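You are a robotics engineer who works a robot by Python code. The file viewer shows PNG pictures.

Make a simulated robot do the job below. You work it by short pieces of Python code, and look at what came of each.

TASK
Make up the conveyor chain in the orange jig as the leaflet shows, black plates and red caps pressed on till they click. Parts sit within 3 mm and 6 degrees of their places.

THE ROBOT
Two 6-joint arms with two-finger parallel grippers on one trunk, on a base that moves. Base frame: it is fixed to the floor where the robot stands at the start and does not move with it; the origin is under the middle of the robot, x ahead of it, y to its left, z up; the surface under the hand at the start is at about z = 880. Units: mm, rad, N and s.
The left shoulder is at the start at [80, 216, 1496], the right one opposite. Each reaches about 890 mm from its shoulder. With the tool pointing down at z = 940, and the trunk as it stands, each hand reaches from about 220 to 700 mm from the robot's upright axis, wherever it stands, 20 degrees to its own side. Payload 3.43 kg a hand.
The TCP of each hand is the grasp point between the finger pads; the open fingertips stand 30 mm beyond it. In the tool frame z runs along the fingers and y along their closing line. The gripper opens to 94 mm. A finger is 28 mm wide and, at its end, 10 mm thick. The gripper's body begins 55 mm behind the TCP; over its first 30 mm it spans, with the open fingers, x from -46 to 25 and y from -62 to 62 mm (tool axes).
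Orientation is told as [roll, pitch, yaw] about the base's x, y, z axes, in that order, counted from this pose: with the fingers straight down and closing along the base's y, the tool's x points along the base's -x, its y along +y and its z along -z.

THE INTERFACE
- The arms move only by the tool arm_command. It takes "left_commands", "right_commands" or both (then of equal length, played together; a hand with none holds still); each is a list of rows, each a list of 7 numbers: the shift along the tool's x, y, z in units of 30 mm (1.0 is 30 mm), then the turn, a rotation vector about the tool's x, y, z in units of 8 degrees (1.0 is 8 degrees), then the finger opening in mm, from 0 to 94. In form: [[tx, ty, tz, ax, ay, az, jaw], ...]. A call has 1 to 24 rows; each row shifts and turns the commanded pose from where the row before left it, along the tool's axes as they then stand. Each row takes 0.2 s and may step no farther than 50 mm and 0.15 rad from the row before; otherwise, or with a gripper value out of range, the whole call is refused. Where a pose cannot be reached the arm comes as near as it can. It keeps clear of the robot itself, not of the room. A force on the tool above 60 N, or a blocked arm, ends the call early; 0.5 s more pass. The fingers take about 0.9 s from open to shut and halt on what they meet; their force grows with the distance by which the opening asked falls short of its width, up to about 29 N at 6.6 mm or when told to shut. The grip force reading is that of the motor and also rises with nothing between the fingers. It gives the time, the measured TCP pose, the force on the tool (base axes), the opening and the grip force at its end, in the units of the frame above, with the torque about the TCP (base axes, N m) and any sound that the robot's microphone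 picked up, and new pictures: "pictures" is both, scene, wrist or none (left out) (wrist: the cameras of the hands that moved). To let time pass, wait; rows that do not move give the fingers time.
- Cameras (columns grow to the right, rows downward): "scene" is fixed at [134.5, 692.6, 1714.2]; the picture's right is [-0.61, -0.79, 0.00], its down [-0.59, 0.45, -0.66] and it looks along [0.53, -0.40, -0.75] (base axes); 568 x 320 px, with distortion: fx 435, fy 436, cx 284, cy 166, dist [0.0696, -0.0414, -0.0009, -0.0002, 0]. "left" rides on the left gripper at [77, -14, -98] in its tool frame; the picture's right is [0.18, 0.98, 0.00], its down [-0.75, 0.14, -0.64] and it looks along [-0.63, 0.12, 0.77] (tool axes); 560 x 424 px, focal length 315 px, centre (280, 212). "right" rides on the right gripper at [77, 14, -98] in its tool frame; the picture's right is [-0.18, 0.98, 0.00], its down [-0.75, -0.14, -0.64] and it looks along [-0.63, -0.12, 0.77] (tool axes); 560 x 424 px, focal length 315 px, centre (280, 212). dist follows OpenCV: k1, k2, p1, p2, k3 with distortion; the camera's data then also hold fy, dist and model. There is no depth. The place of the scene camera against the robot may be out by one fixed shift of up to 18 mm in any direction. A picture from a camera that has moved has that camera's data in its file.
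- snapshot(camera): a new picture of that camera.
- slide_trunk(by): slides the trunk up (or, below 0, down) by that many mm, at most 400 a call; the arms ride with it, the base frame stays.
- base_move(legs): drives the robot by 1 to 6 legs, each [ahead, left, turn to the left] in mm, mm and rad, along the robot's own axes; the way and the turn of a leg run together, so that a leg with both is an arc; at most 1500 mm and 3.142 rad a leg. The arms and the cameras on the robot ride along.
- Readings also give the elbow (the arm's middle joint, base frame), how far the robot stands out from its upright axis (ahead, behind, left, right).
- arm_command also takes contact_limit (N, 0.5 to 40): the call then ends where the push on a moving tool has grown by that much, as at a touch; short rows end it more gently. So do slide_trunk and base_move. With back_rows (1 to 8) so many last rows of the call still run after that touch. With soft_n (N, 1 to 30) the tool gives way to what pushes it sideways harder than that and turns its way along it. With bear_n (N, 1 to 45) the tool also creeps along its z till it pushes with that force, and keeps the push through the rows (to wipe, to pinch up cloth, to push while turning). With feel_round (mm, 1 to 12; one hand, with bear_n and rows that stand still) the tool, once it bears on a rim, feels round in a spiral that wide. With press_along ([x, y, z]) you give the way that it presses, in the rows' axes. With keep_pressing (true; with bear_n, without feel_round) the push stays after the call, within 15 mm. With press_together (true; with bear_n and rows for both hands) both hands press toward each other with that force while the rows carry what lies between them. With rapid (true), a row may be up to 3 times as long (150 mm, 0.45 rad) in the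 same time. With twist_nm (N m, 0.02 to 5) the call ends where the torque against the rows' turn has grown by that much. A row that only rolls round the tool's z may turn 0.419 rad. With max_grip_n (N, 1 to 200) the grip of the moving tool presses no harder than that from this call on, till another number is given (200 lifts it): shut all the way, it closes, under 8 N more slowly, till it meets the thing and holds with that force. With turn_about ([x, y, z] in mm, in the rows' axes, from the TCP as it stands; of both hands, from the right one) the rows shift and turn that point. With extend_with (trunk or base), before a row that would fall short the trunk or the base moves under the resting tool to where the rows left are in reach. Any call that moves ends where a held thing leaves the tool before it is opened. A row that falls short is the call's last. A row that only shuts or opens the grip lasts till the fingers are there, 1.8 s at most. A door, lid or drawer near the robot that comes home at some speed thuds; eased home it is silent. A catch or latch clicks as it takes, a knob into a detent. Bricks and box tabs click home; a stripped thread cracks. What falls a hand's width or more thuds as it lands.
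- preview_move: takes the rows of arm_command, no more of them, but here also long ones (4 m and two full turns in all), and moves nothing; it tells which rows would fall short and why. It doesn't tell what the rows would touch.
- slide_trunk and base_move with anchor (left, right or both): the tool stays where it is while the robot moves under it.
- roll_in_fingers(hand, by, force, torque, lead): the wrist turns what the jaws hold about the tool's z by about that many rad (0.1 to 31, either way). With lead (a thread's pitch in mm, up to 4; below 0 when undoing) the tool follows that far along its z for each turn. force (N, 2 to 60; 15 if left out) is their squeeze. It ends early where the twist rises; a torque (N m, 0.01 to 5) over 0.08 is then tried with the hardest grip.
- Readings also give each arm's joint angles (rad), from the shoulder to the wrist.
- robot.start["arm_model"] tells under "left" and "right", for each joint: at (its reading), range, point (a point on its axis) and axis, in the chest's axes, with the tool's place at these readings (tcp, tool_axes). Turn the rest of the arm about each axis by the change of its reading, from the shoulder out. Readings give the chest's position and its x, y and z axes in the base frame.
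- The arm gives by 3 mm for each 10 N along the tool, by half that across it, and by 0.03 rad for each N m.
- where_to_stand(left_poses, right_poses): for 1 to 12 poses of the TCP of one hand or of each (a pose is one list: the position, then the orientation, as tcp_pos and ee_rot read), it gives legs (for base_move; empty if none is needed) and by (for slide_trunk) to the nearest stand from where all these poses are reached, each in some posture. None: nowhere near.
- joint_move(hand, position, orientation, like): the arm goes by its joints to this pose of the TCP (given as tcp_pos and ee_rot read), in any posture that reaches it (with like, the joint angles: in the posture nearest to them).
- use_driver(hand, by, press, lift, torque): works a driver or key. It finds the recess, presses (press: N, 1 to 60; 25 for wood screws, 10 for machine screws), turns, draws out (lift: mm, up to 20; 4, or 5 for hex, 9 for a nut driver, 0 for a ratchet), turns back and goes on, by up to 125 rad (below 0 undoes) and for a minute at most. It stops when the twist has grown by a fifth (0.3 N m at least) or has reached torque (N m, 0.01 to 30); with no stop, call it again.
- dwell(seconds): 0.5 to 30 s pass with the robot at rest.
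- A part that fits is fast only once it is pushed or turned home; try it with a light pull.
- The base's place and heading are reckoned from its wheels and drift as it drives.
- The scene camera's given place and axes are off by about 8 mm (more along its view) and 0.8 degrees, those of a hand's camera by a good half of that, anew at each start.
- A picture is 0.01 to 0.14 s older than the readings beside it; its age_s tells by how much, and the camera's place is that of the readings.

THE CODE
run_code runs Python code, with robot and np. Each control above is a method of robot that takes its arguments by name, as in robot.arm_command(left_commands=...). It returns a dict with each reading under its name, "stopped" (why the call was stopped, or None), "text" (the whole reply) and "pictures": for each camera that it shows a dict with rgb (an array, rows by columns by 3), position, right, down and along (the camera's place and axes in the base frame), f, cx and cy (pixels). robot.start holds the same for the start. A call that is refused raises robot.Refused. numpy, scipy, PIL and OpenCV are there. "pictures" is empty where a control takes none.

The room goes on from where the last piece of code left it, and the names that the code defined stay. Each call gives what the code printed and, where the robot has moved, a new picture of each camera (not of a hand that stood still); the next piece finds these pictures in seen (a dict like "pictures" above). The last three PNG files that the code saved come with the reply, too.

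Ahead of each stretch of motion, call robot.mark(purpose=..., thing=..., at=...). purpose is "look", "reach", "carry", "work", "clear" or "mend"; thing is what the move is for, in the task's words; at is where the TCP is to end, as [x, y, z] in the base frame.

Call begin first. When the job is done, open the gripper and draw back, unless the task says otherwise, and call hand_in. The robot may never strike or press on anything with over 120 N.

Request:
begin()

```text
The code runs in /workdir/runs/start0.
time: 0.0
left_tcp_pos: [375.9, 517.9, 999.7]
left_ee_rot: [-0.001, -0.001, 0.0]
left_wrist_force: [0.4, 0.2, -0.2]
left_torque: [0.02, 0.03, 0.02]
left_opening: 94.1
left_gripper_force: 0.1
left_joint angles: [0.796, 0.201, 0.0, 1.667, 0.0, -1.868, -0.796]
left_elbow: [158.1, 293.2, 1150.2]
right_tcp_pos: [555.9, 36.4, 1113.5]
right_ee_rot: [0.0, 0.001, 0.0]
right_wrist_force: [0.3, -0.2, -0.2]
right_torque: [0.0, 0.01, 0.01]
right_opening: 94.0
right_gripper_force: 0.0
right_joint angles: [-0.487, 0.599, 0.0, 1.408, 0.0, -2.007, 0.487]
right_elbow: [289.3, -106.2, 1216.8]
trunk travel left (down, up): [-827.0, 13.0]
robot x, y, heading: [0.5, -2.2, 0.005]
stands out: [609.0, 332.0, 580.0, 310.0]
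chest position: [-0.2, -0.5, 1495.5]
chest axes: [[1.0, 0.0, -0.0002], [0.0, 1.0, -0.0001], [0.0002, 0.0001, 1.0]]
at 0 s; pictures: scene, right, left
```

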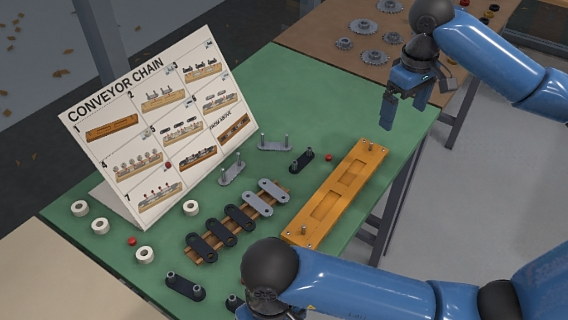

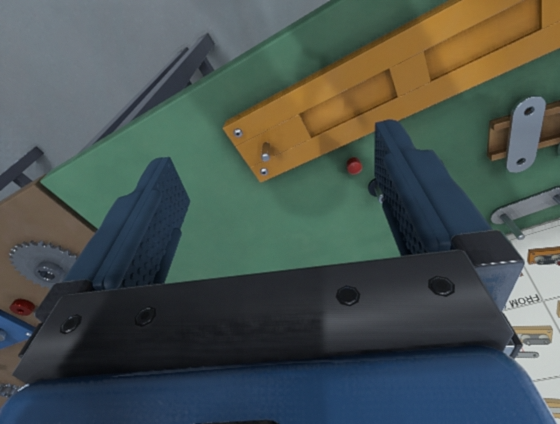

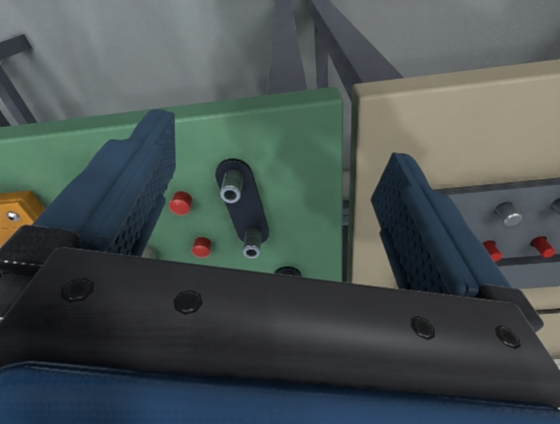

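```python
from PIL import Image
import cv2, json
print(robot.start.keys())
P=robot.start['pictures']
for k,v in P.items():
    print(k,{a:b for a,b in v.items() if a!='rgb'})
im=Image.fromarray(P['scene']['rgb'])
im.crop((50,15,270,240)).resize((1320,1350),Image.LANCZOS).save('a.png')
im.crop((130,110,420,320)).resize((1450,1050),Image.LANCZOS).save('b.png')
print(robot.start['arm_model'])
```

```text
dict_keys(['stopped', 'text', 'time', 'left_tcp_pos', 'left_ee_rot', 'left_wrist_force', 'left_torque', 'left_opening', 'left_gripper_force', 'left_joint angles', 'left_elbow', 'right_tcp_pos', 'right_ee_rot', 'right_wrist_force', 'right_torque', 'right_opening', 'right_gripper_force', 'right_joint angles', 'right_elbow', 'trunk travel left (down, up)', 'robot x, y, heading', 'stands out', 'chest position', 'chest axes', 'pictures', 'arm_model'])
scene {'position': array([ 134.5,  692.6, 1714.2]), 'right': array([-0.6075, -0.7944,  0.    ]), 'down': array([-0.5937,  0.454 , -0.6644]), 'along': array([ 0.5278, -0.4036, -0.7474]), 'f': 435.0, 'cx': 284.0, 'cy': 166.0, 'fy': 436.0, 'dist': array([ 0.0696, -0.0414, -0.0009, -0.0002,  0.    ]), 'model': 'radial', 'age_s': 0.109}
right {'position': array([ 479.7,   51.8, 1211.6]), 'right': array([1.839e-01, 9.829e-01, 6.000e-04]), 'down': array([ 0.7546, -0.1415,  0.6407]), 'along': array([ 0.6298, -0.1174, -0.7678]), 'f': 314.6, 'cx': 280.0, 'cy': 212.0, 'age_s': 0.043}
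left {'position': array([ 299.3,  503.3, 1097.5]), 'right': array([-1.843e-01,  9.829e-01,  7.000e-04]), 'down': array([0.7547, 0.1411, 0.6406]), 'along': array([ 0.6296,  0.1187, -0.7678]), 'f': 314.6, 'cx': 280.0, 'cy': 212.0, 'age_s': 0.014}
{'left': {'at': [0.79622, 0.20001, 0.0, 1.66679, 0.0, -1.8668, -0.79622], 'range': [[-1.8675, 1.8675], [-1.15192, 2.16421], [0.0, 0.0], [0.03491, 2.56563], [-2.86234, 2.86234], [-2.00713, 2.00713], [-3.00197, 3.00197]], 'point': [[79.6, 215.4, 102.1], [79.7, 215.5, 0.3], [94.8, 230.9, -106.3], [155.5, 292.9, -347.6], [231.0, 370.1, -353.3], [375.5, 517.7, -290.3], [375.5, 517.7, -360.3]], 'axis': [[-0.0002, -0.0001, 1.0], [0.7148, -0.6994, 0.0001], [0.0, 0.0, 0.0], [0.7148, -0.6994, 0.0001], [-0.6689, -0.6836, -0.2919], [0.7148, -0.6994, 0.0], [-0.0002, -0.0002, 1.0]], 'slides': [False, False, False, False, False, False, False], 'tcp': [375.5, 517.8, -495.3], 'tool_axes': [[-1.0, 0.0, -0.0002], [0.0, 1.0, 0.0002], [0.0002, 0.0002, -1.0]]}, 'right': {'at': [-0.48677, 0.59952, 0.0, 1.40778, 0.0, -2.0073, 0.48677], 'range': [[-1.8675, 1.8675], [-1.15192, 2.16421], [0.0, 0.0], [0.03491, 2.56563], [-2.86234, 2.86234], [-2.00713, 2.00713], [-3.00197, 3.00197]], 'point': [[79.6, -215.8, 102.1], [79.7, -215.8, 0.2], [133.9, -187.1, -89.6], [287.5, -105.8, -278.1], [382.7, -55.4, -268.6], [555.6, 36.1, -177.3], [555.7, 36.1, -247.3]], 'axis': [[0.0002, 0.0001, -1.0], [0.4678, -0.8838, 0.0], [0.0, 0.0, 0.0], [0.4678, -0.8838, 0.0], [0.8008, 0.4239, 0.4231], [0.4678, -0.8839, 0.0001], [0.0003, 0.0001, -1.0]], 'slides': [False, False, False, False, False, False, False], 'tcp': [555.7, 36.1, -382.3], 'tool_axes': [[-1.0, -0.0001, -0.0003], [-0.0001, 1.0, 0.0001], [0.0003, 0.0001, -1.0]]}}
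at 0 s; pictures: a.png, b.png
```

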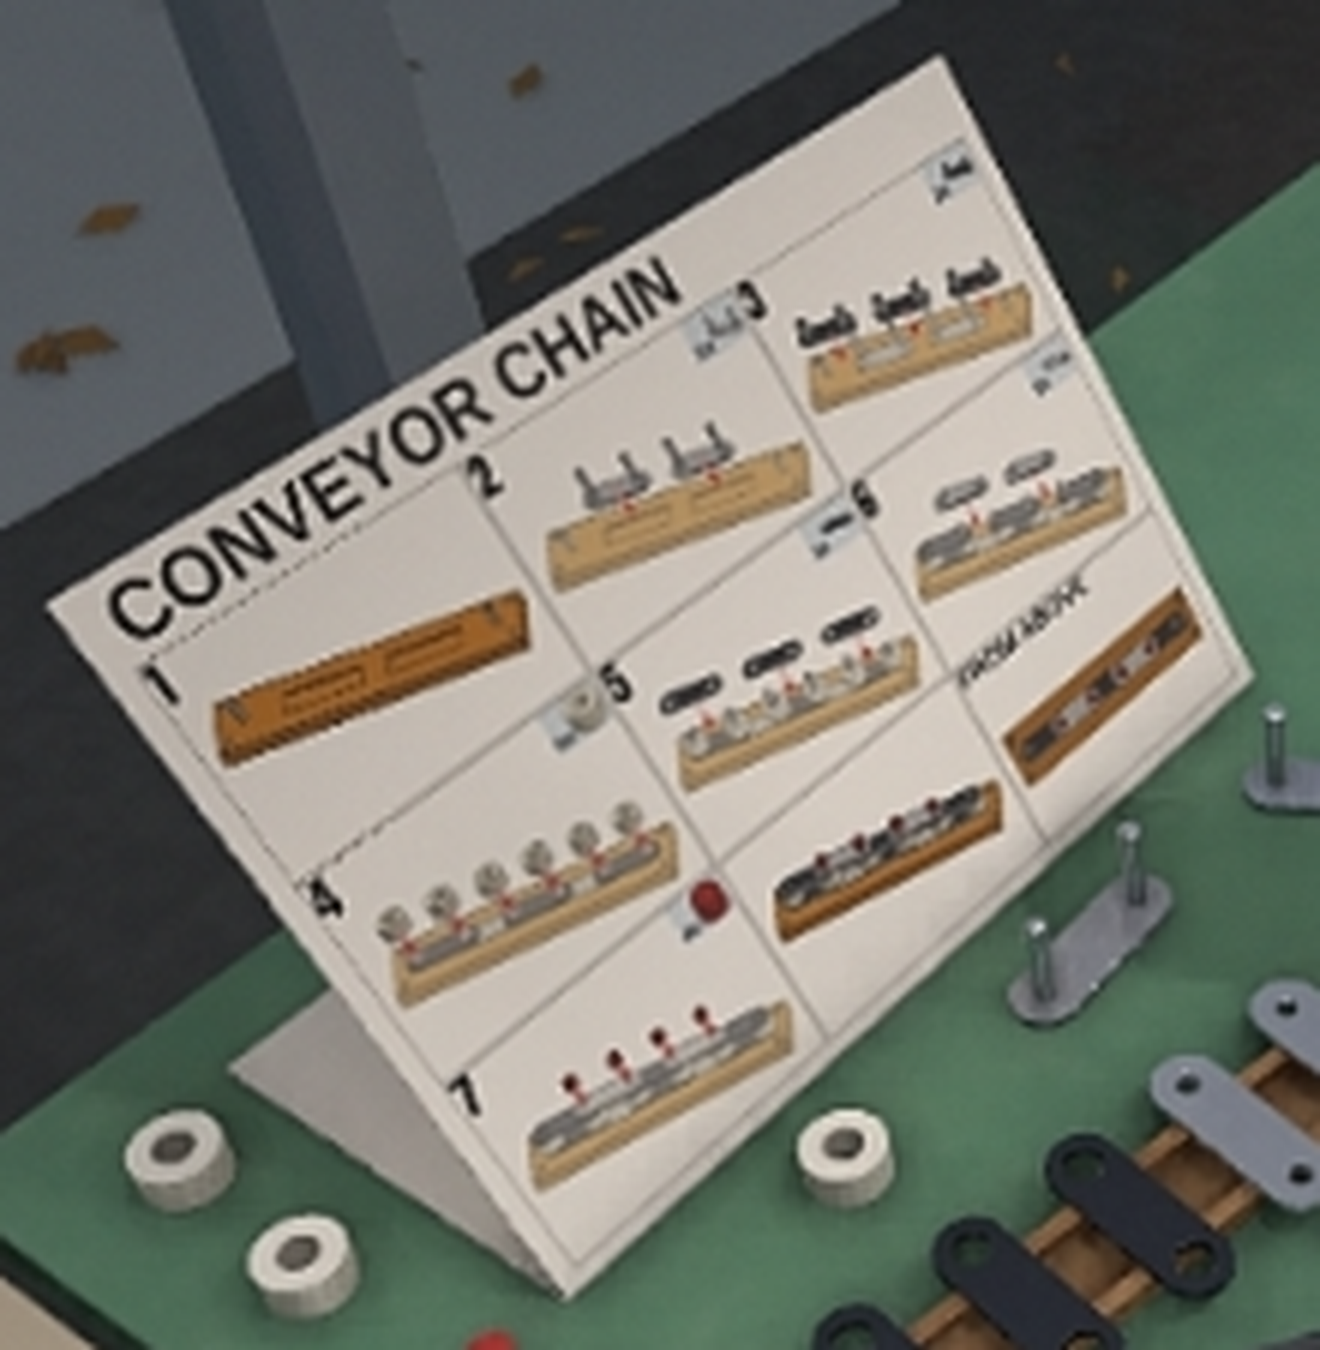

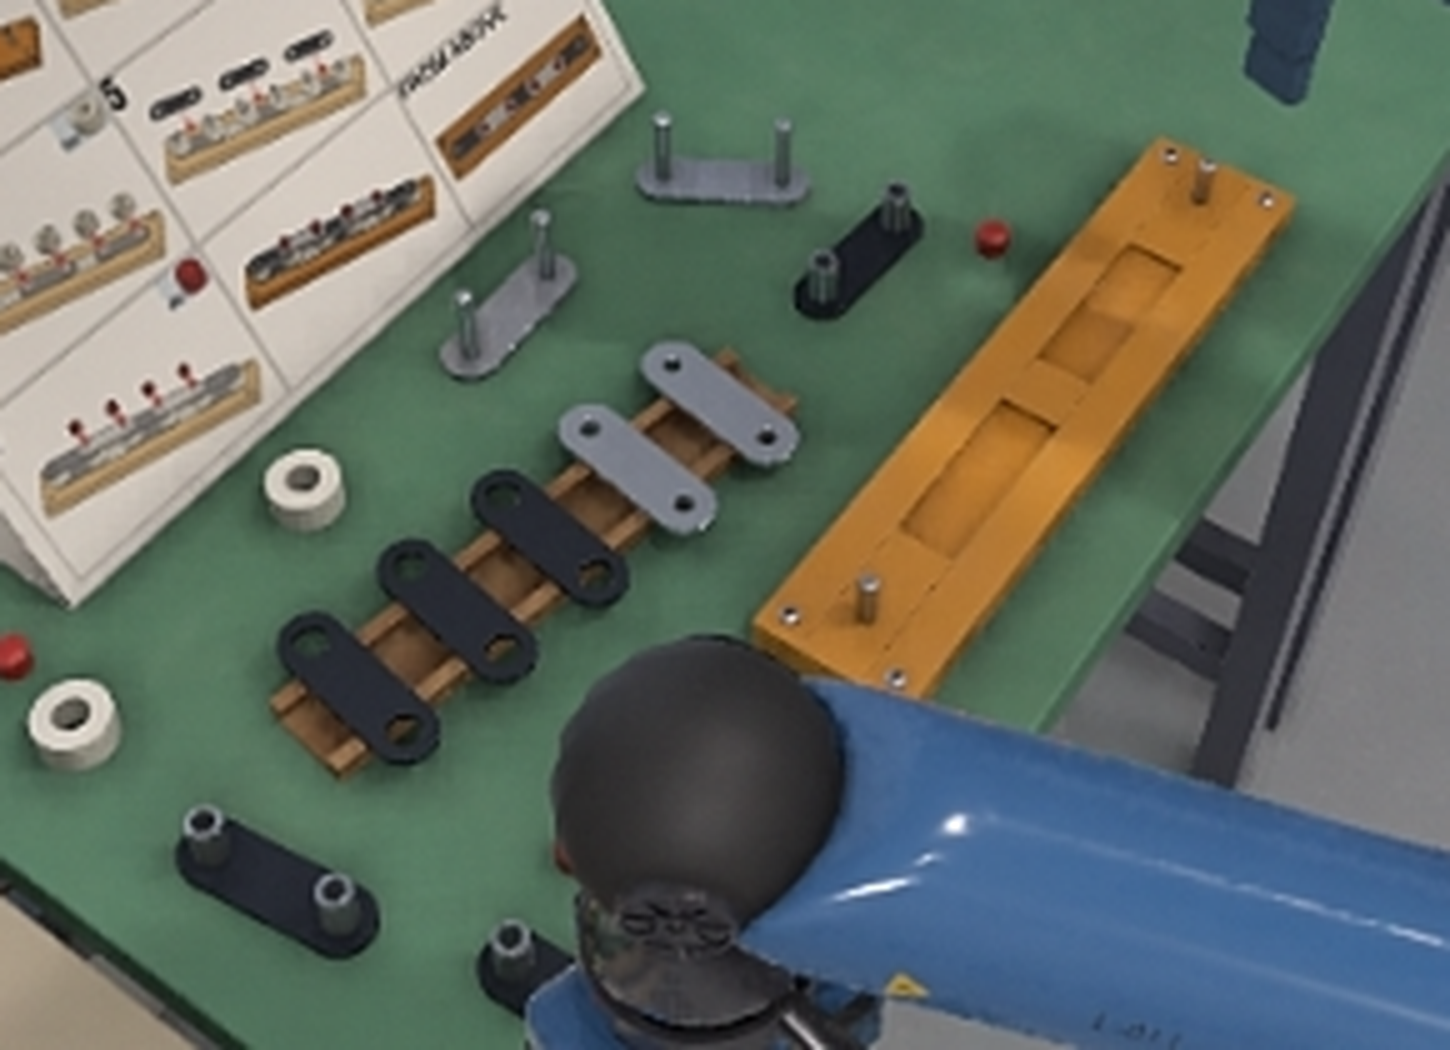

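```python
from scipy.spatial.transform import Rotation as Rot
def ray(c,u,v):
    if 'dist' in c:
        K=np.array([[c['f'],0,c['cx']],[0,c.get('fy',c['f']),c['cy']],[0,0,1]])
        x,y=cv2.undistortPoints(np.array([[[u,v]]],float),K,np.array(c['dist'],float))[0,0]
    else:
        x=(u-c['cx'])/c['f'];y=(v-c['cy'])/c['f']
    d=np.array(c['right'])*x+np.array(c['down'])*y+np.array(c['along'])
    return d/np.linalg.norm(d)
def bp(c,u,v,z):
    d=ray(c,u,v);p=np.array(c['position'])
    return p+d*(z-p[2])/d[2]
def proj(c,X):
    X=np.atleast_2d(np.array(X,float))-np.array(c['position'])
    x=X@c['right'];y=X@c['down'];z=X@c['along']
    x=x/z;y=y/z
    if 'dist' in c:
        k1,k2,p1,p2,k3=c['dist'];r2=x*x+y*y
        f=1+k1*r2+k2*r2*r2+k3*r2**3
        x,y=x*f+2*p1*x*y+p2*(r2+2*x*x),y*f+p1*(r2+2*y*y)+2*p2*x*y
    return np.stack([c['cx']+c['f']*x,c['cy']+c.get('fy',c['f'])*y],-1)
def ortho(c,x0,x1,y0,y1,z,s=2,grid=50):
    # picture: up = +x, left = +y
    W=int((y1-y0)*s);H=int((x1-x0)*s)
    ys=y1-(np.arange(W)+.5)/s;xs=x1-(np.arange(H)+.5)/s
    Y,X=np.meshgrid(ys,xs)
    uv=proj(c,np.stack([X.ravel(),Y.ravel(),np.full(X.size,z)],-1)).reshape(H,W,2).astype(np.float32)
    o=cv2.remap(c['rgb'],uv[...,0],uv[...,1],cv2.INTER_CUBIC)
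    if grid:
        for x in np.arange(np.ceil(x0/grid)*grid,x1,grid):
            r=int((x1-x)*s);cv2.line(o,(0,r),(14,r),(255,255,0),1);cv2.putText(o,str(int(x)),(16,r+4),0,.4,(255,255,0),1)
            for y in np.arange(np.ceil(y0/grid)*grid,y1,grid):
                q=int((y1-y)*s);cv2.drawMarker(o,(q,r),(255,255,0),cv2.MARKER_CROSS,5,1)
        for y in np.arange(np.ceil(y0/grid)*grid,y1,grid):
            q=int((y1-y)*s);cv2.putText(o,str(int(y)),(q-12,12),0,.4,(255,255,0),1)
    return o
S0=P['scene'];L0=P['left'];R0=P['right']
Image.fromarray(ortho(S0,250,950,-100,700,880,1.8)).save('a.png')
Image.fromarray(np.hstack([ortho(L0,250,600,300,700,880,2),ortho(R0,400,750,-100,300,880,2)])).save('b.png')
src=np.float32([[50+48/6,15+605/6],[50+940/6,15+55/6],[50+1253/6,15+678/6],[50+568/6,15+1298/6]])-.5
M=cv2.getPerspectiveTransform(src,np.float32([[0,0],[1500,0],[1500,1100],[0,1100]]))
Image.fromarray(cv2.warpPerspective(S0['rgb'],M,(1500,1100),flags=cv2.INTER_LANCZOS4)).save('c.png')
```

```text
at 0 s; pictures: a.png, b.png, c.png
```

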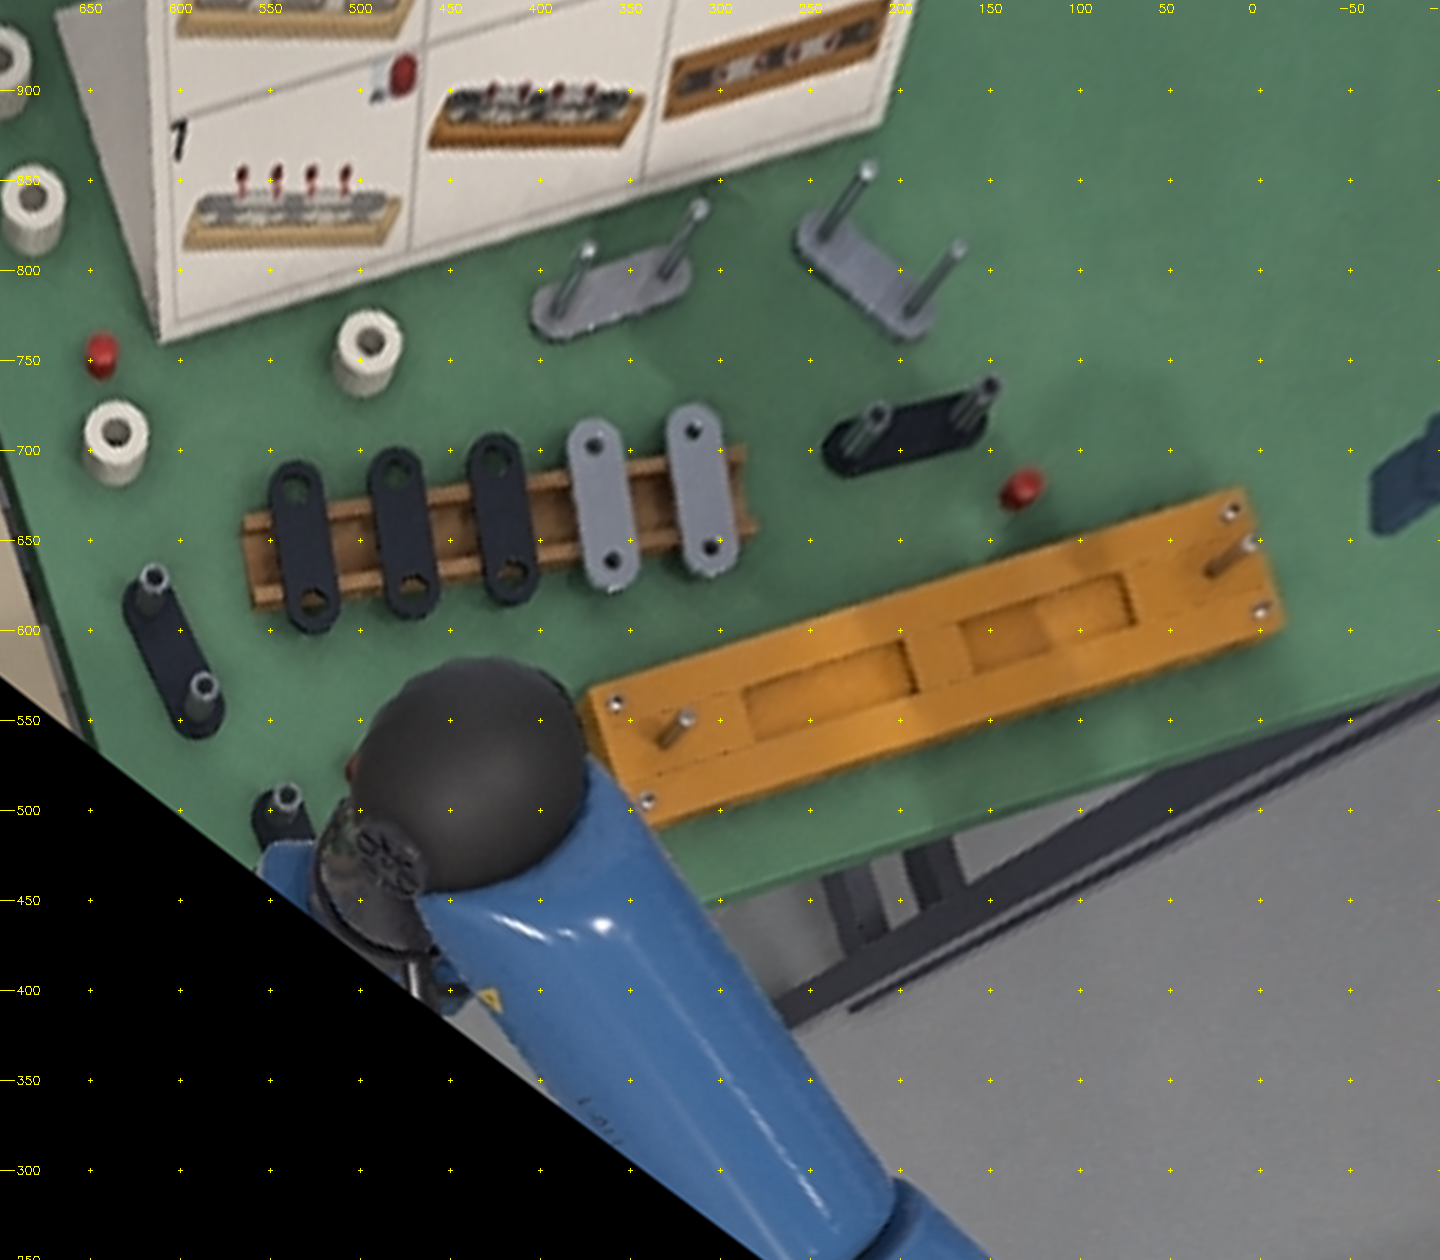

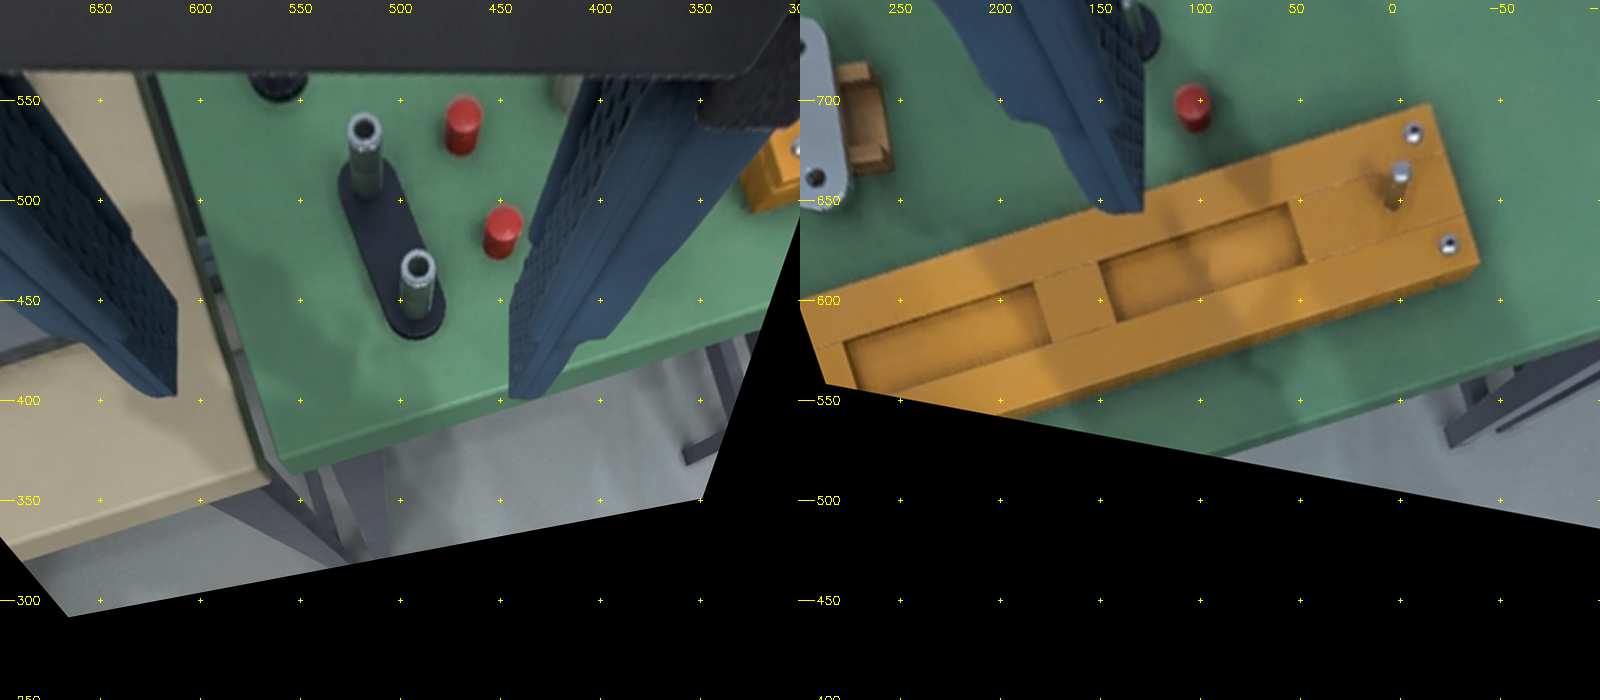

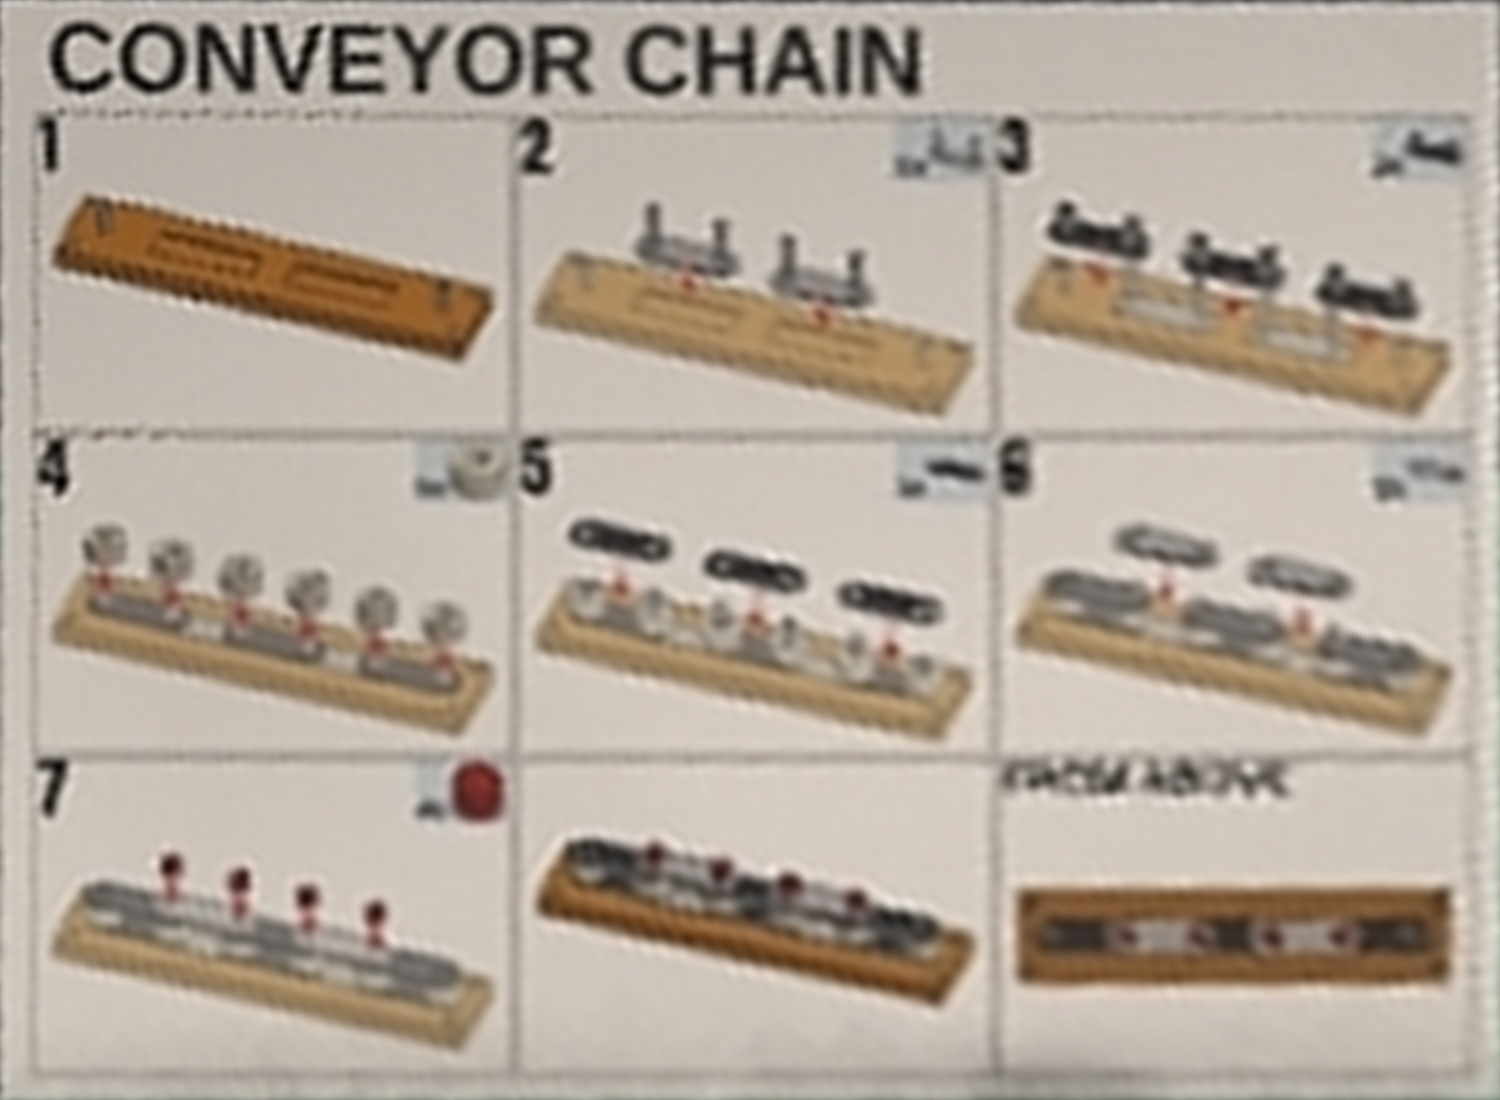

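```python
AM=robot.start['arm_model']
RD=np.diag([-1.,1.,-1.])
def R_of(rot): return Rot.from_euler('xyz',rot).as_matrix()@RD
def rot_of(R): return Rot.from_matrix(R@RD).as_euler('xyz')
def fk(hand,q,full=False):
    m=AM[hand];R=np.eye(3);t=np.zeros(3);pts=[]
    for i in range(7):
        a=np.array(m['axis'][i],float);p=np.array(m['point'][i],float)
        pts.append(R@p+t)
        if np.linalg.norm(a)<.5: continue
        Ri=Rot.from_rotvec(a/np.linalg.norm(a)*(q[i]-m['at'][i])).as_matrix()
        t=R@(p-Ri@p)+t;R=R@Ri
    T=R@np.array(m['tcp'])+t;A=R@np.array(m['tool_axes']).T
    return (T,A,pts) if full else (T,A)
m=AM['left'];pt=np.array(m['point'])
print(np.linalg.norm(pt[3]-pt[1]),np.linalg.norm(pt[5]-pt[3]))
# reach table: tool down, radial distance vs height of TCP under the chest
res={}
for q2 in np.arange(-1.15,2.16,.01):
    for q4 in np.arange(.04,2.56,.02):
        if abs(q2+q4)>2.0: continue
        u=pt[3]-pt[1];w=pt[5]-pt[3];e=np.array([.6994,.7148,0])
        def r2(v,a): 
            x=v@e;z=v[2];return np.array([x*np.cos(a)-z*np.sin(a),x*np.sin(a)+z*np.cos(a)])
        W=r2(u,q2-.2)+r2(w,q2+q4-1.8668)
        k=int(round((W[1]-205)/25))*25
        res.setdefault(k,[]).append(W[0])
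for k in sorted(res):
    if -650<k<-200: print(k,round(min(res[k])),round(max(res[k])))
for poses in ([[909,675,915,0,0,.3]],[[909,675,915,0,0,.3],[835,660,915,0,0,.3],[645,0,960,0,0,.3],[548,305,960,0,0,.3],[478,450,915,0,0,.3]],
   [[757,618,915,0,0,.3],[645,0,960,0,0,.3],[548,305,960,0,0,.3],[478,450,915,0,0,.3],[809,195,930,0,0,.3],[797,335,930,0,0,.3]]):
    try:
        r=robot.where_to_stand(left_poses=poses);print(r['text'])
    except Exception as e: print(e)
```

```text
364.37729073036377 319.71601461296876
-625 -548 549
-600 -567 566
-575 -582 583
-550 -596 598
-525 -610 611
-500 -617 623
-475 -12 634
-450 98 643
-425 150 652
-400 508 659
-375 543 665
-350 570 671
-325 593 676
-300 610 679
-275 625 681
-250 638 683
-225 646 684
legs: [[300.0, 150.0, 0.0], [0.0, 0.0, -0.262]]
by: -200.0
legs: None
by: None
legs: None
by: None
at 0 s; pictures: scene
```

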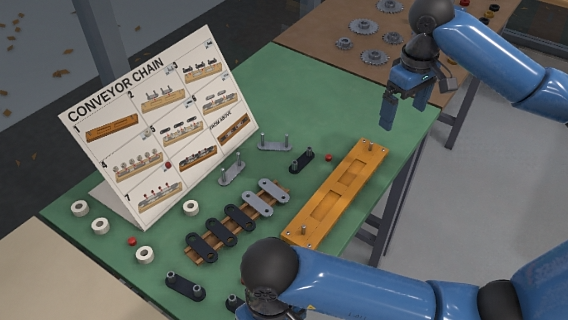

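```python
pp=dict(rfar=[909,675,915],r2=[835,660,915],jR=[645,0,960],jL=[548,305,960],capn=[478,450,915],capf=[757,618,915],pB=[809,195,930],pA=[797,335,930],r3=[707,612,915],bl=[478,505,915])
for ks in (['jR'],['jL'],['capn'],['pA'],['pB'],['r2'],['capf'],['jR','jL'],['jR','jL','capn'],['jR','jL','pA','pB'],['jR','jL','capf'],['jL','capf'],['jL','r2'],['jL','rfar'],['jR','jL','pA','pB','capn']):
    r=robot.where_to_stand(left_poses=[pp[k]+[0,0,.3] for k in ks]);print(ks,r['text'].replace('\n',' '))
for ks in (['jR','jL'],['jR','jL','pB'],['jR','jL','pB','pA']):
    r=robot.where_to_stand(right_poses=[pp[k]+[0,0,.3] for k in ks]);print('R',ks,r['text'].replace('\n',' '))
```

```text
['jR'] legs: [[150.0, -150.0, 0.0]] by: 0.0
['jL'] legs: [] by: -100.0
['capn'] legs: [] by: -100.0
['pA'] legs: [[300.0, 0.0, 0.0]] by: -100.0
['pB'] legs: [[300.0, 0.0, 0.0]] by: -100.0
['r2'] legs: [[300.0, 150.0, 0.0]] by: -200.0
['capf'] legs: [[300.0, 150.0, 0.0]] by: -100.0
['jR', 'jL'] legs: [[150.0, -150.0, 0.0]] by: 0.0
['jR', 'jL', 'capn'] legs: [[225.0, 0.0, 0.0]] by: 0.0
['jR', 'jL', 'pA', 'pB'] legs: [[300.0, -150.0, 0.0], [0.0, 0.0, -0.262]] by: 0.0
['jR', 'jL', 'capf'] legs: [[225.0, 225.0, 0.0], [0.0, 0.0, -0.524]] by: 0.0
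['jL', 'capf'] legs: [[375.0, 75.0, 0.0], [0.0, 0.0, 0.262]] by: -100.0
['jL', 'r2'] legs: [[225.0, 225.0, 0.0], [0.0, 0.0, -0.524]] by: -100.0
['jL', 'rfar'] legs: None by: None
['jR', 'jL', 'pA', 'pB', 'capn'] legs: [[300.0, -150.0, 0.0], [0.0, 0.0, -0.262]] by: 0.0
R ['jR', 'jL'] legs: [[150.0, 225.0, 0.0]] by: 0.0
R ['jR', 'jL', 'pB'] legs: [[300.0, 150.0, 0.0], [0.0, 0.0, 0.262]] by: 0.0
R ['jR', 'jL', 'pB', 'pA'] legs: [[300.0, 150.0, 0.0], [0.0, 0.0, 0.262]] by: 0.0
at 0 s; pictures: scene
```

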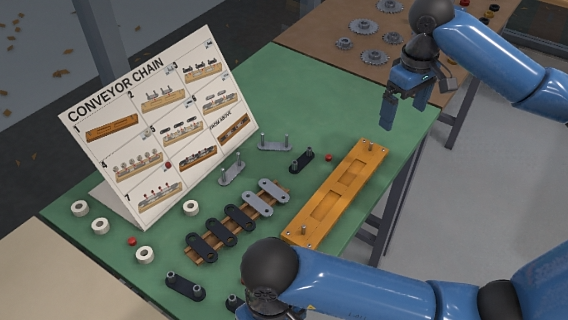

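```python
from scipy.spatial.transform import Slerp
ST={'last':robot.start}
def pose(hand='left',r=None):
    r=r or ST['last']
    return np.array(r[hand+'_tcp_pos'],float),R_of(r[hand+'_ee_rot'])
def Ryaw(y): return R_of([0,0,y])
def rows_from(poses):
    out=[]
    for (p0,R0,_),(p1,R1,j) in zip(poses[:-1],poses[1:]):
        out.append([float(x) for x in list(R0.T@(p1-p0)/30)+list(Rot.from_matrix(R0.T@R1).as_rotvec()/np.radians(8))+[j]])
    return out
def rel(p,st):
    c,s=np.cos(st[2]),np.sin(st[2]);d=np.array(p[:2])-st[:2]
    return np.array([c*d[0]+s*d[1],-s*d[0]+c*d[1],p[2]])
st=np.array([262,142,-.26])
p0,Rr0=pose()
home=(rel([600,230,1060],st),Ryaw(.56),94)
tests=[('jL',[548,305,935],.3),('jL',[548,305,935],.3+1.57),('jL',[548,305,935],.3-1.57),('jL',[548,305,1030],.3),('jR',[645,0,935],.3),('jR',[635,30,935],.3+1.57),('jR',[635,30,935],.3-1.57),
 ('capn',[478,450,912],.3),('bl',[478,505,912],.36),('pA',[797,335,930],.3),('pB',[809,195,930],-.6),('r2',[835,660,915],.3),('rfar',[909,675,915],.3),('capf',[757,618,912],.3)]
for n,p,y in tests:
    r=robot.preview_move(left_commands=rows_from([(p0,Rr0,94),home,(rel(p,st),Ryaw(y-st[2]),94)]))
    print(n,round(y,2),r['text'].replace('\n',' | ')[:400])
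```

```text
jL 0.3 left hand would fall short: row 1 (row 1: joint 5 at its end (1 is at the shoulder); short by 156.0 mm and 0.244 rad; another posture of the arm reaches the last pose; with extend_with the robot looks for a place from which the rows are in reach)
jL 1.87 left hand would fall short: row 1, 2 (row 1: joint 5 at its end (1 is at the shoulder); short by 156.0 mm and 0.244 rad; another posture of the arm reaches the last pose; with extend_with the robot looks for a place from which the rows are in reach)
jL -1.27 left hand would fall short: row 1, 2 (row 1: joint 5 at its end (1 is at the shoulder); short by 156.0 mm and 0.244 rad; another posture of the arm reaches the last pose; with extend_with the robot looks for a place from which the rows are in reach)
jL 0.3 left hand would fall short: row 1 (row 1: joint 5 at its end (1 is at the shoulder); short by 156.0 mm and 0.244 rad; another posture of the arm reaches the last pose; with extend_with the robot looks for a place from which the rows are in reach)
jR 0.3 left hand would fall short: row 1, 2 (row 1: joint 5 at its end (1 is at the shoulder); short by 156.0 mm and 0.244 rad; another posture of the arm reaches the last pose; with extend_with the robot looks for a place from which the rows are in reach)
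jR 1.87 left hand would fall short: row 1, 2 (row 1: joint 5 at its end (1 is at the shoulder); short by 156.0 mm and 0.244 rad; another posture of the arm reaches the last pose; with extend_with the robot looks for a place from which the rows are in reach)
jR -1.27 left hand would fall short: row 1, 2 (row 1: joint 5 at its end (1 is at the shoulder); short by 156.0 mm and 0.244 rad; another posture of the arm reaches the last pose; with extend_with the robot looks for a place from which the rows are in reach)
capn 0.3 left hand would fall short: row 1, 2 (row 1: joint 5 at its end (1 is at the shoulder); short by 156.0 mm and 0.244 rad; no clear posture reaches the last pose from here; it does with the base 71.0 mm ahead and 71.0 to the left; it does with the tool turned by [0.279, -0.436, 0.0] rad about the base axes; with extend_with the robot looks for a place from which the rows are in reach)
bl 0.36 left hand would fall short: row 1, 2 (row 1: joint 5 at its end (1 is at the shoulder); short by 156.0 mm and 0.244 rad; no clear posture reaches the last pose from here; it does with the base -71.0 mm ahead and -71.0 to the left; it does with the tool turned by [-0.419, -0.297, 0.0] rad about the base axes; with extend_with the robot looks for a place from which the rows are in reach)
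pA 0.3 left hand would fall short: row 1, 2 (row 1: joint 5 at its end (1 is at the shoulder); short by 156.0 mm and 0.244 rad; another posture of the arm reaches the last pose; with extend_with the robot looks for a place from which the rows are in reach)
pB -0.6 left hand would fall short: row 1, 2 (row 1: joint 5 at its end (1 is at the shoulder); short by 156.0 mm and 0.244 rad; another posture of the arm reaches the last pose; with extend_with the robot looks for a place from which the rows are in reach)
r2 0.3 left hand would fall short: row 1, 2 (row 1: joint 5 at its end (1 is at the shoulder); short by 156.0 mm and 0.244 rad; another posture of the arm reaches the last pose; with extend_with the robot looks for a place from which the rows are in reach)
rfar 0.3 left hand would fall short: row 1, 2 (row 1: joint 5 at its end (1 is at the shoulder); short by 156.0 mm and 0.244 rad; the last pose is in reach with the trunk moved by -100.0 mm; with extend_with the robot looks for a place from which the rows are in reach)
capf 0.3 left hand would fall short: row 1, 2 (row 1: joint 5 at its end (1 is at the shoulder); short by 156.0 mm and 0.244 rad; another posture of the arm reaches the last pose; with extend_with the robot looks for a place from which the rows are in reach)
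at 0 s; pictures: scene
```

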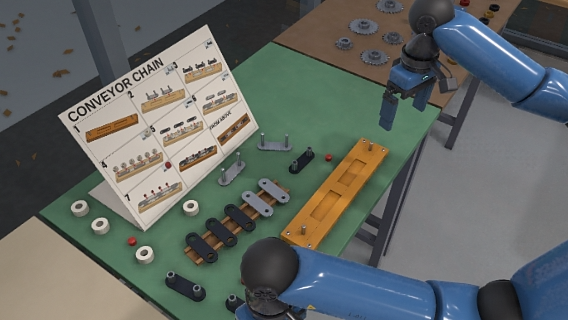

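```python
def trial(st,verbose=False):
    bad=[]
    home=(np.array([400,300,1000.]),Ryaw(.3),94)
    for n,p,y in tests:
        r=robot.preview_move(left_commands=rows_from([(p0,Rr0,94),home,(rel(p,st),Ryaw(y-st[2]),94)]))
        t=r['text'].replace('\n',' | ')
        if 'fall short' in t: bad.append((n,round(y,1),t[t.find('('):][:170]))
    return bad
tests=[('jL',[548,305,935],.3),('jL',[557,275,1010],.3+1.57),('jL',[557,275,935],.3-1.57),('jM',[596,152,1010],.3),('jR',[645,0,935],.3),('jR',[635,30,935],.3+1.57),('jR',[635,30,935],.3-1.57),
 ('capn',[478,450,912],.3),('capn',[478,450,980],.3),('bl',[478,505,912],.36),('bl',[478,505,980],.36),('pA',[797,335,930],.3),('pB',[809,195,930],-.6),('r2',[835,660,915],.3),('rfar',[909,675,915],.3),('capf',[757,618,912],.3)]
for st in ([265,164,0],[280,130,0],[250,150,0],[240,114,0],[230,170,-.15],[290,130,.12]):
    print(st)
    for b in trial(np.array(st,float)): print('   ',b)
```

```text
mm and 0.017 rad; no clear posture reaches the last pose from here; it does with the base -100.0 mm ahead and ")
    ('bl', 0.4, "(row 2: the arm would meet the robot's body; short by 95.0 mm and 0.017 rad; no clear posture reaches the last pose from here; it does with the base -100.0 mm ahead and 0")
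    ('pB', -0.6, '(row 2: the arm would meet the other arm; short by 58.0 mm and 0.192 rad; no clear posture reaches the last pose from here; it does with the base 100.0 mm ahead and 0.0 t')
    ('rfar', 0.3, '(row 2: the arm is stretched; short by 64.0 mm and 0.0 rad; the last pose is in reach with the trunk moved by -150.0 mm; with extend_with the robot looks for a place from')
[250, 150, 0]
    ('jM', 0.3, '(row 2: the arm would meet the other arm; short by 19.0 mm and 0.0 rad; no clear posture reaches the last pose from here; it does with the base 100.0 mm ahead and 0.0 to ')
    ('jR', 0.3, '(row 2: the arm would meet the other arm; short by 145.0 mm and 0.0 rad; another posture of the arm reaches the last pose; with extend_with the robot looks for a place fr')
    ('jR', 1.9, '(row 2: the arm would meet the other arm; short by 112.0 mm and 0.401 rad; another posture of the arm reaches the last pose; with extend_with the robot looks for a place ')
    ('jR', -1.3, '(row 2: the arm would meet the other arm; short by 112.0 mm and 0.401 rad; another posture of the arm reaches the last pose; with extend_with the robot looks for a place ')
    ('capn', 0.3, "(row 2: the arm would meet the robot's body; short by 56.0 mm and 0.0 rad; no clear posture reaches the last pose from here; it does with the base 71.0 mm ahead and 71.0 ")
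    ('capn', 0.3, "(row 2: the arm would meet the robot's body; short by 48.0 mm and 0.0 rad; no clear posture reaches the last pose from here; it does with the base 71.0 mm ahead and 71.0 ")
    ('bl', 0.4, "(row 2: the arm would meet the robot's body; short by 73.0 mm and 0.035 rad; no clear posture reaches the last pose from here; it does with the base 0.0 mm ahead and 100.")
    ('bl', 0.4, "(row 2: the arm would meet the robot's body; short by 62.0 mm and 0.017 rad; no clear posture reaches the last pose from here; it does with the base 0.0 mm ahead and 100.")
    ('pB', -0.6, '(row 2: the arm would meet the other arm; short by 98.0 mm and 0.297 rad; no clear posture reaches the last pose from here; it does with the base 100.0 mm ahead and 0.0 t')
    ('r2', 0.3, '(row 2: the arm is stretched; short by 13.0 mm and 0.0 rad; the last pose is in reach with the trunk moved by -150.0 mm; with extend_with the robot looks for a place from')
    ('rfar', 0.3, '(row 2: the arm is stretched; short by 78.0 mm and 0.0 rad; the last pose is in reach with the trunk moved by -200.0 mm; with extend_with the robot looks for a place from')
[240, 114, 0]
    ('jR', 0.3, '(row 2: the arm would meet the other arm; short by 96.0 mm and 0.0 rad; another posture of the arm reaches the last pose; with extend_with the robot looks for a place fro')
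    ('jR', 1.9, '(row 2: the arm would meet the other arm; short by 66.0 mm and 0.262 rad; another posture of the arm reaches the last pose; with extend_with the robot looks for a place f')
    ('jR', -1.3, '(row 2: the arm would meet the other arm; short by 66.0 mm and 0.262 rad; another posture of the arm reaches the last pose; with extend_with the robot looks for a place f')
    ('capn', 0.3, "(row 2: the arm would meet the robot's body; short by 59.0 mm and 0.0 rad; no clear posture reaches the last pose from here; it does with the base 0.0 mm ahead and 100.0 ")
    ('capn', 0.3, "(row 2: the arm would meet the robot's body; short by 49.0 mm and 0.0 rad; no clear posture reaches the last pose from here; it does with the base 0.0 mm ahead and 100.0 ")
    ('bl', 0.4, "(row 2: the arm would meet the robot's body; short by 66.0 mm and 0.017 rad; no clear posture reaches the last pose from here; it does with the base -71.0 mm ahead and 71")
    ('bl', 0.4, "(row 2: the arm would meet the robot's body; short by 53.0 mm and 0.017 rad; no clear posture reaches the last pose from here; it does with the base -71.0 mm ahead and 71")
    ('pB', -0.6, '(row 2: the arm would meet the other arm; short by 74.0 mm and 0.244 rad; no clear posture reaches the last pose from here; it does with the base 100.0 mm ahead and 0.0 t')
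    ('r2', 0.3, '(row 2: the arm is stretched; short by 37.0 mm and 0.0 rad; the last pose is in reach with the trunk moved by -100.0 mm; with extend_with the robot looks for a place from')
    ('rfar', 0.3, '(row 2: the arm is stretched; short by 104.0 mm and 0.0 rad; the last pose is in reach with the trunk moved by -350.0 mm; with extend_with the robot looks for a place fro')
[230, 170, -0.15]
    ('capn', 0.3, "(row 2: the arm would meet the robot's body; short by 87.0 mm and 0.07 rad; no clear posture reaches the last pose from here; it does with the base 0.0 mm ahead and 100.0")
    ('capn', 0.3, "(row 2: the arm would meet the robot's body; short by 77.0 mm and 0.052 rad; no clear posture reaches the last pose from here; it does with the base 0.0 mm ahead and 100.")
    ('bl', 0.4, "(row 2: the arm would meet the robot's body; short by 108.0 mm and 0.105 rad; no clear posture reaches the last pose from here; it does with the base -100.0 mm ahead and ")
    ('bl', 0.4, "(row 2: the arm would meet the robot's body; short by 97.0 mm and 0.105 rad; no clear posture reaches the last pose from here; it does with the base -100.0 mm ahead and 0")
    ('pB', -0.6, '(row 2: the arm would meet the other arm; short by 41.0 mm and 0.122 rad; no clear posture reaches the last pose from here; it does with the base 100.0 mm ahead and 0.0 t')
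    ('rfar', 0.3, '(row 2: the arm is stretched; short by 68.0 mm and 0.035 rad; the last pose is in reach with the trunk moved by -150.0 mm; with extend_with the robot looks for a place fr')
[290, 130, 0.12]
    ('jM', 0.3, '(row 2: the arm would meet the other arm; short by 16.0 mm and 0.0 rad; no clear posture reaches the last pose from here; it does with the base 100.0 mm ahead and 0.0 to ')
    ('jR', 0.3, '(row 2: the arm would meet the other arm; short by 167.0 mm and 0.035 rad; no clear posture reaches the last pose from here; it does with the base -71.0 mm ahead and -71.')
    ('jR', 1.9, '(row 2: the arm would meet the other arm; short by 126.0 mm and 0.419 rad; no clear posture reaches the last pose from here; it does with the base -100.0 mm ahead and 0.0')
    ('jR', -1.3, '(row 2: the arm would meet the other arm; short by 128.0 mm and 0.471 rad; no clear posture reaches the last pose from here; it does with the base -100.0 mm ahead and 0.0')
    ('capn', 0.3, "(row 2: the arm would meet the robot's body; short by 57.0 mm and 0.035 rad; no clear posture reaches the last pose from here; it does with the base 71.0 mm ahead and 71.")
    ('capn', 0.3, "(row 2: the arm would meet the robot's body; short by 48.0 mm and 0.035 rad; no clear posture reaches the last pose from here; it does with the base 71.0 mm ahead and 71.")
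    ('bl', 0.4, "(row 2: the arm would meet the robot's body; short by 68.0 mm and 0.017 rad; no clear posture reaches the last pose from here; it does with the base 0.0 mm ahead and 100.")
    ('bl', 0.4, "(row 2: the arm would meet the robot's body; short by 59.0 mm and 0.017 rad; no clear posture reaches the last pose from here; it does with the base 0.0 mm ahead and 100.")
    ('pB', -0.6, '(row 2: the arm would meet the other arm; short by 84.0 mm and 0.262 rad; no clear posture reaches the last pose from here; it does with the base 100.0 mm ahead and 0.0 t')
    ('r2', 0.3, '(row 2: the arm is stretched; short by 8.0 mm and 0.0 rad; the last pose is in reach with the trunk moved by -150.0 mm; with extend_with the robot looks for a place from ')
    ('rfar', 0.3, '(row 2: the arm is stretched; short by 71.0 mm and 0.017 rad; the last pose is in reach with the trunk moved by -200.0 mm; with extend_with the robot looks for a place fr')
at 0 s; pictures: scene
```

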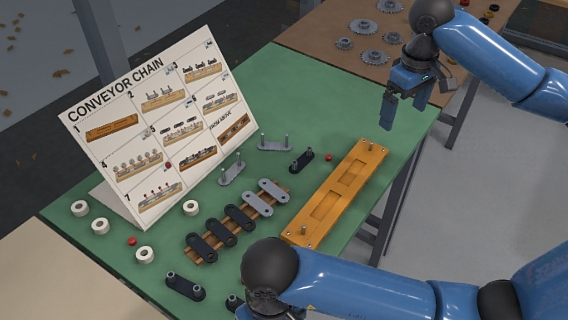

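```python
LOG=[]
def plan(p0,R0,wps,jaw,vmax=42,wmax=.135,rad=35,acc=16,ori=(0,1),n=None):
    """wps: list of positions; last item may be (pos,R). Corners rounded, speed ramped."""
    R1=R0;pts=[np.array(p0,float)]
    for w in wps:
        if isinstance(w,tuple): pts.append(np.array(w[0],float));R1=w[1]
        else: pts.append(np.array(w,float))
    dense=[pts[0]]
    for i in range(1,len(pts)-1):
        a,b,c=pts[i-1],pts[i],pts[i+1];la=np.linalg.norm(b-a);lc=np.linalg.norm(c-b)
        if la<1e-6 or lc<1e-6: dense.append(b);continue
        ra=min(rad,la*(.5 if i>1 else .6));rc=min(rad,lc*(.5 if i<len(pts)-2 else .6))
        s=b+(a-b)/la*ra;e=b+(c-b)/lc*rc
        for t in np.linspace(0,1,12): dense.append((1-t)**2*s+2*t*(1-t)*b+t*t*e)
    dense.append(pts[-1]);dense=np.array(dense)
    S=np.r_[0,np.cumsum(np.linalg.norm(np.diff(dense,axis=0),axis=1)+1e-9)];L=S[-1]
    rv=Rot.from_matrix(R0.T@R1).as_rotvec();ang=np.linalg.norm(rv)
    if isinstance(ori[0],str): ori=(ori[1]/L,1-ori[2]/L)
    for N in range(n or 1,200):
        k=np.arange(N);w=np.minimum(np.minimum(k+.6,N-k-.4)*acc/vmax,1.)
        f=np.r_[0,np.cumsum(w)]/w.sum()
        g=np.clip((f-ori[0])/(ori[1]-ori[0]),0,1)
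        if np.max(np.diff(f))*L<=vmax*w.max()+1e-6 and np.max(np.diff(g))*ang<=wmax: break
    out=[]
    for a,b in zip(f,g):
        p=np.array([np.interp(a*L,S,dense[:,i]) for i in range(3)])
        out.append((p,R0@Rot.from_rotvec(rv*b).as_matrix(),jaw(a) if callable(jaw) else jaw))
    return out
def brief(r,hand='left'):
    print('t',r['time'],'stop',r['stopped'],'pos',r[hand+'_tcp_pos'],'rot',r[hand+'_ee_rot'],'F',r[hand+'_wrist_force'],'T',r[hand+'_torque'],'open',r[hand+'_opening'],'grip',r[hand+'_gripper_force'],'chest z',r['chest position'][2])
    known=('time','left_','right_','trunk travel','robot x','stands out','chest ')
    ex=[l for l in r['text'].split('\n') if not l.startswith(known)]
    if ex: print('   >>',' | '.join(ex))
def send(rows,**kw):
    while True:
        r=robot.arm_command(left_commands=rows[:24],**kw);ST['last']=r;rows=rows[24:]
        if not rows or r['stopped']: break
    brief(r);return r
VIEWS={}
def snap(name):
    r=robot.snapshot(camera='left');c=dict(r['pictures']['left'])
    c['tcp'],c['R']=pose();c['open']=ST['last']['left_opening'];VIEWS[name]=c;return c
VIEWS['start']=dict(L0,tcp=pose()[0],R=pose()[1],open=94)
pl,Rl=pose('left');pr,Rr=pose('right')
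A=plan(pr,Rr,[[520,-30,1030],([330,-330,1000],Ryaw(0))],94)
B=plan(pl,Rl,[([390,235,1015],Ryaw(.3))],94,n=len(A)-1)
print(len(A),len(B))
ra,rb=rows_from(A),rows_from(B)
pv=robot.preview_move(left_commands=rb,right_commands=ra);print(pv['text'])
st=np.array([195,55,0.]);res=[]
for n,p,y in tests:
    r=robot.preview_move(left_commands=rows_from([(pl,Rl,94),B[-1],B[-1],(rel(p,st),Ryaw(y-st[2]),94)]),right_commands=rows_from([(pr,Rr,94),(np.array([520,-30,1030.]),Rr,94),A[-1],A[-1]]))
    print(n,round(y,1),r['text'][:200])
```

```text
15 15
every row is in reach
jL 0.3 every row is in reach
jL 1.9 every row is in reach
jL -1.3 every row is in reach
jM 0.3 every row is in reach
jR 0.3 every row is in reach
jR 1.9 every row is in reach
jR -1.3 every row is in reach
capn 0.3 every row is in reach
capn 0.3 every row is in reach
bl 0.4 every row is in reach
bl 0.4 every row is in reach
pA 0.3 every row is in reach
pB -0.6 every row is in reach
r2 0.3 left hand would fall short: row 3 (row 3: the arm is stretched; short by 106.0 mm and 0.0 rad; the last pose is in reach with the trunk moved by -350.0 mm; with extend_with the robot looks for a place
rfar 0.3 left hand would fall short: row 3 (row 3: the arm is stretched; short by 172.0 mm and 0.0 rad; no clear posture reaches the last pose from here; it does with the base 200.0 mm ahead and 0.0 to the lef
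capf 0.3 left hand would fall short: row 3 (row 3: the arm is stretched; short by 23.0 mm and 0.0 rad; the last pose is in reach with the trunk moved by -50.0 mm; with extend_with the robot looks for a place f
at 0 s; pictures: scene
```

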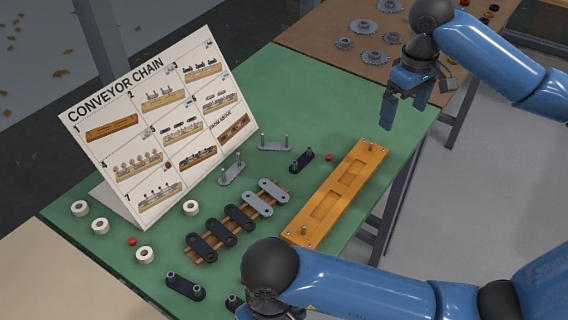

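```python
robot.mark(purpose='reach',thing='first grey pin link',at=[390,235,1015])
r=robot.arm_command(left_commands=rb,right_commands=ra);ST['last']=r;brief(r);brief(r,'right');print(r['stands out'])
c=snap('pre');S1=robot.snapshot(camera='scene')['pictures']['scene']
Image.fromarray(ortho(S1,350,950,-50,750,880,1.8)).save('a.png')
```

```text
t 3.3 stop None pos [389.8, 233.7, 1016.2] rot [0.006, -0.002, 0.299] F [-0.2, 0.5, -0.5] T [0.01, -0.01, 0.0] open 94.1 grip 0.1 chest z 1495.5
   >> left joints allow a turn about the tool's z of: [3.142, -2.618] | right joints allow a turn about the tool's z of: [3.316, -2.443]
t 3.3 stop None pos [328.3, -330.0, 999.5] rot [0.0, 0.001, 0.0] F [0.1, 0.4, 0.0] T [-0.03, -0.01, 0.0] open 94.0 grip 0.0 chest z 1495.5
   >> left joints allow a turn about the tool's z of: [3.142, -2.618] | right joints allow a turn about the tool's z of: [3.316, -2.443]
[439.0, 332.0, 304.0, 392.0]
at 3 s; pictures: scene, right, left, a.png
```

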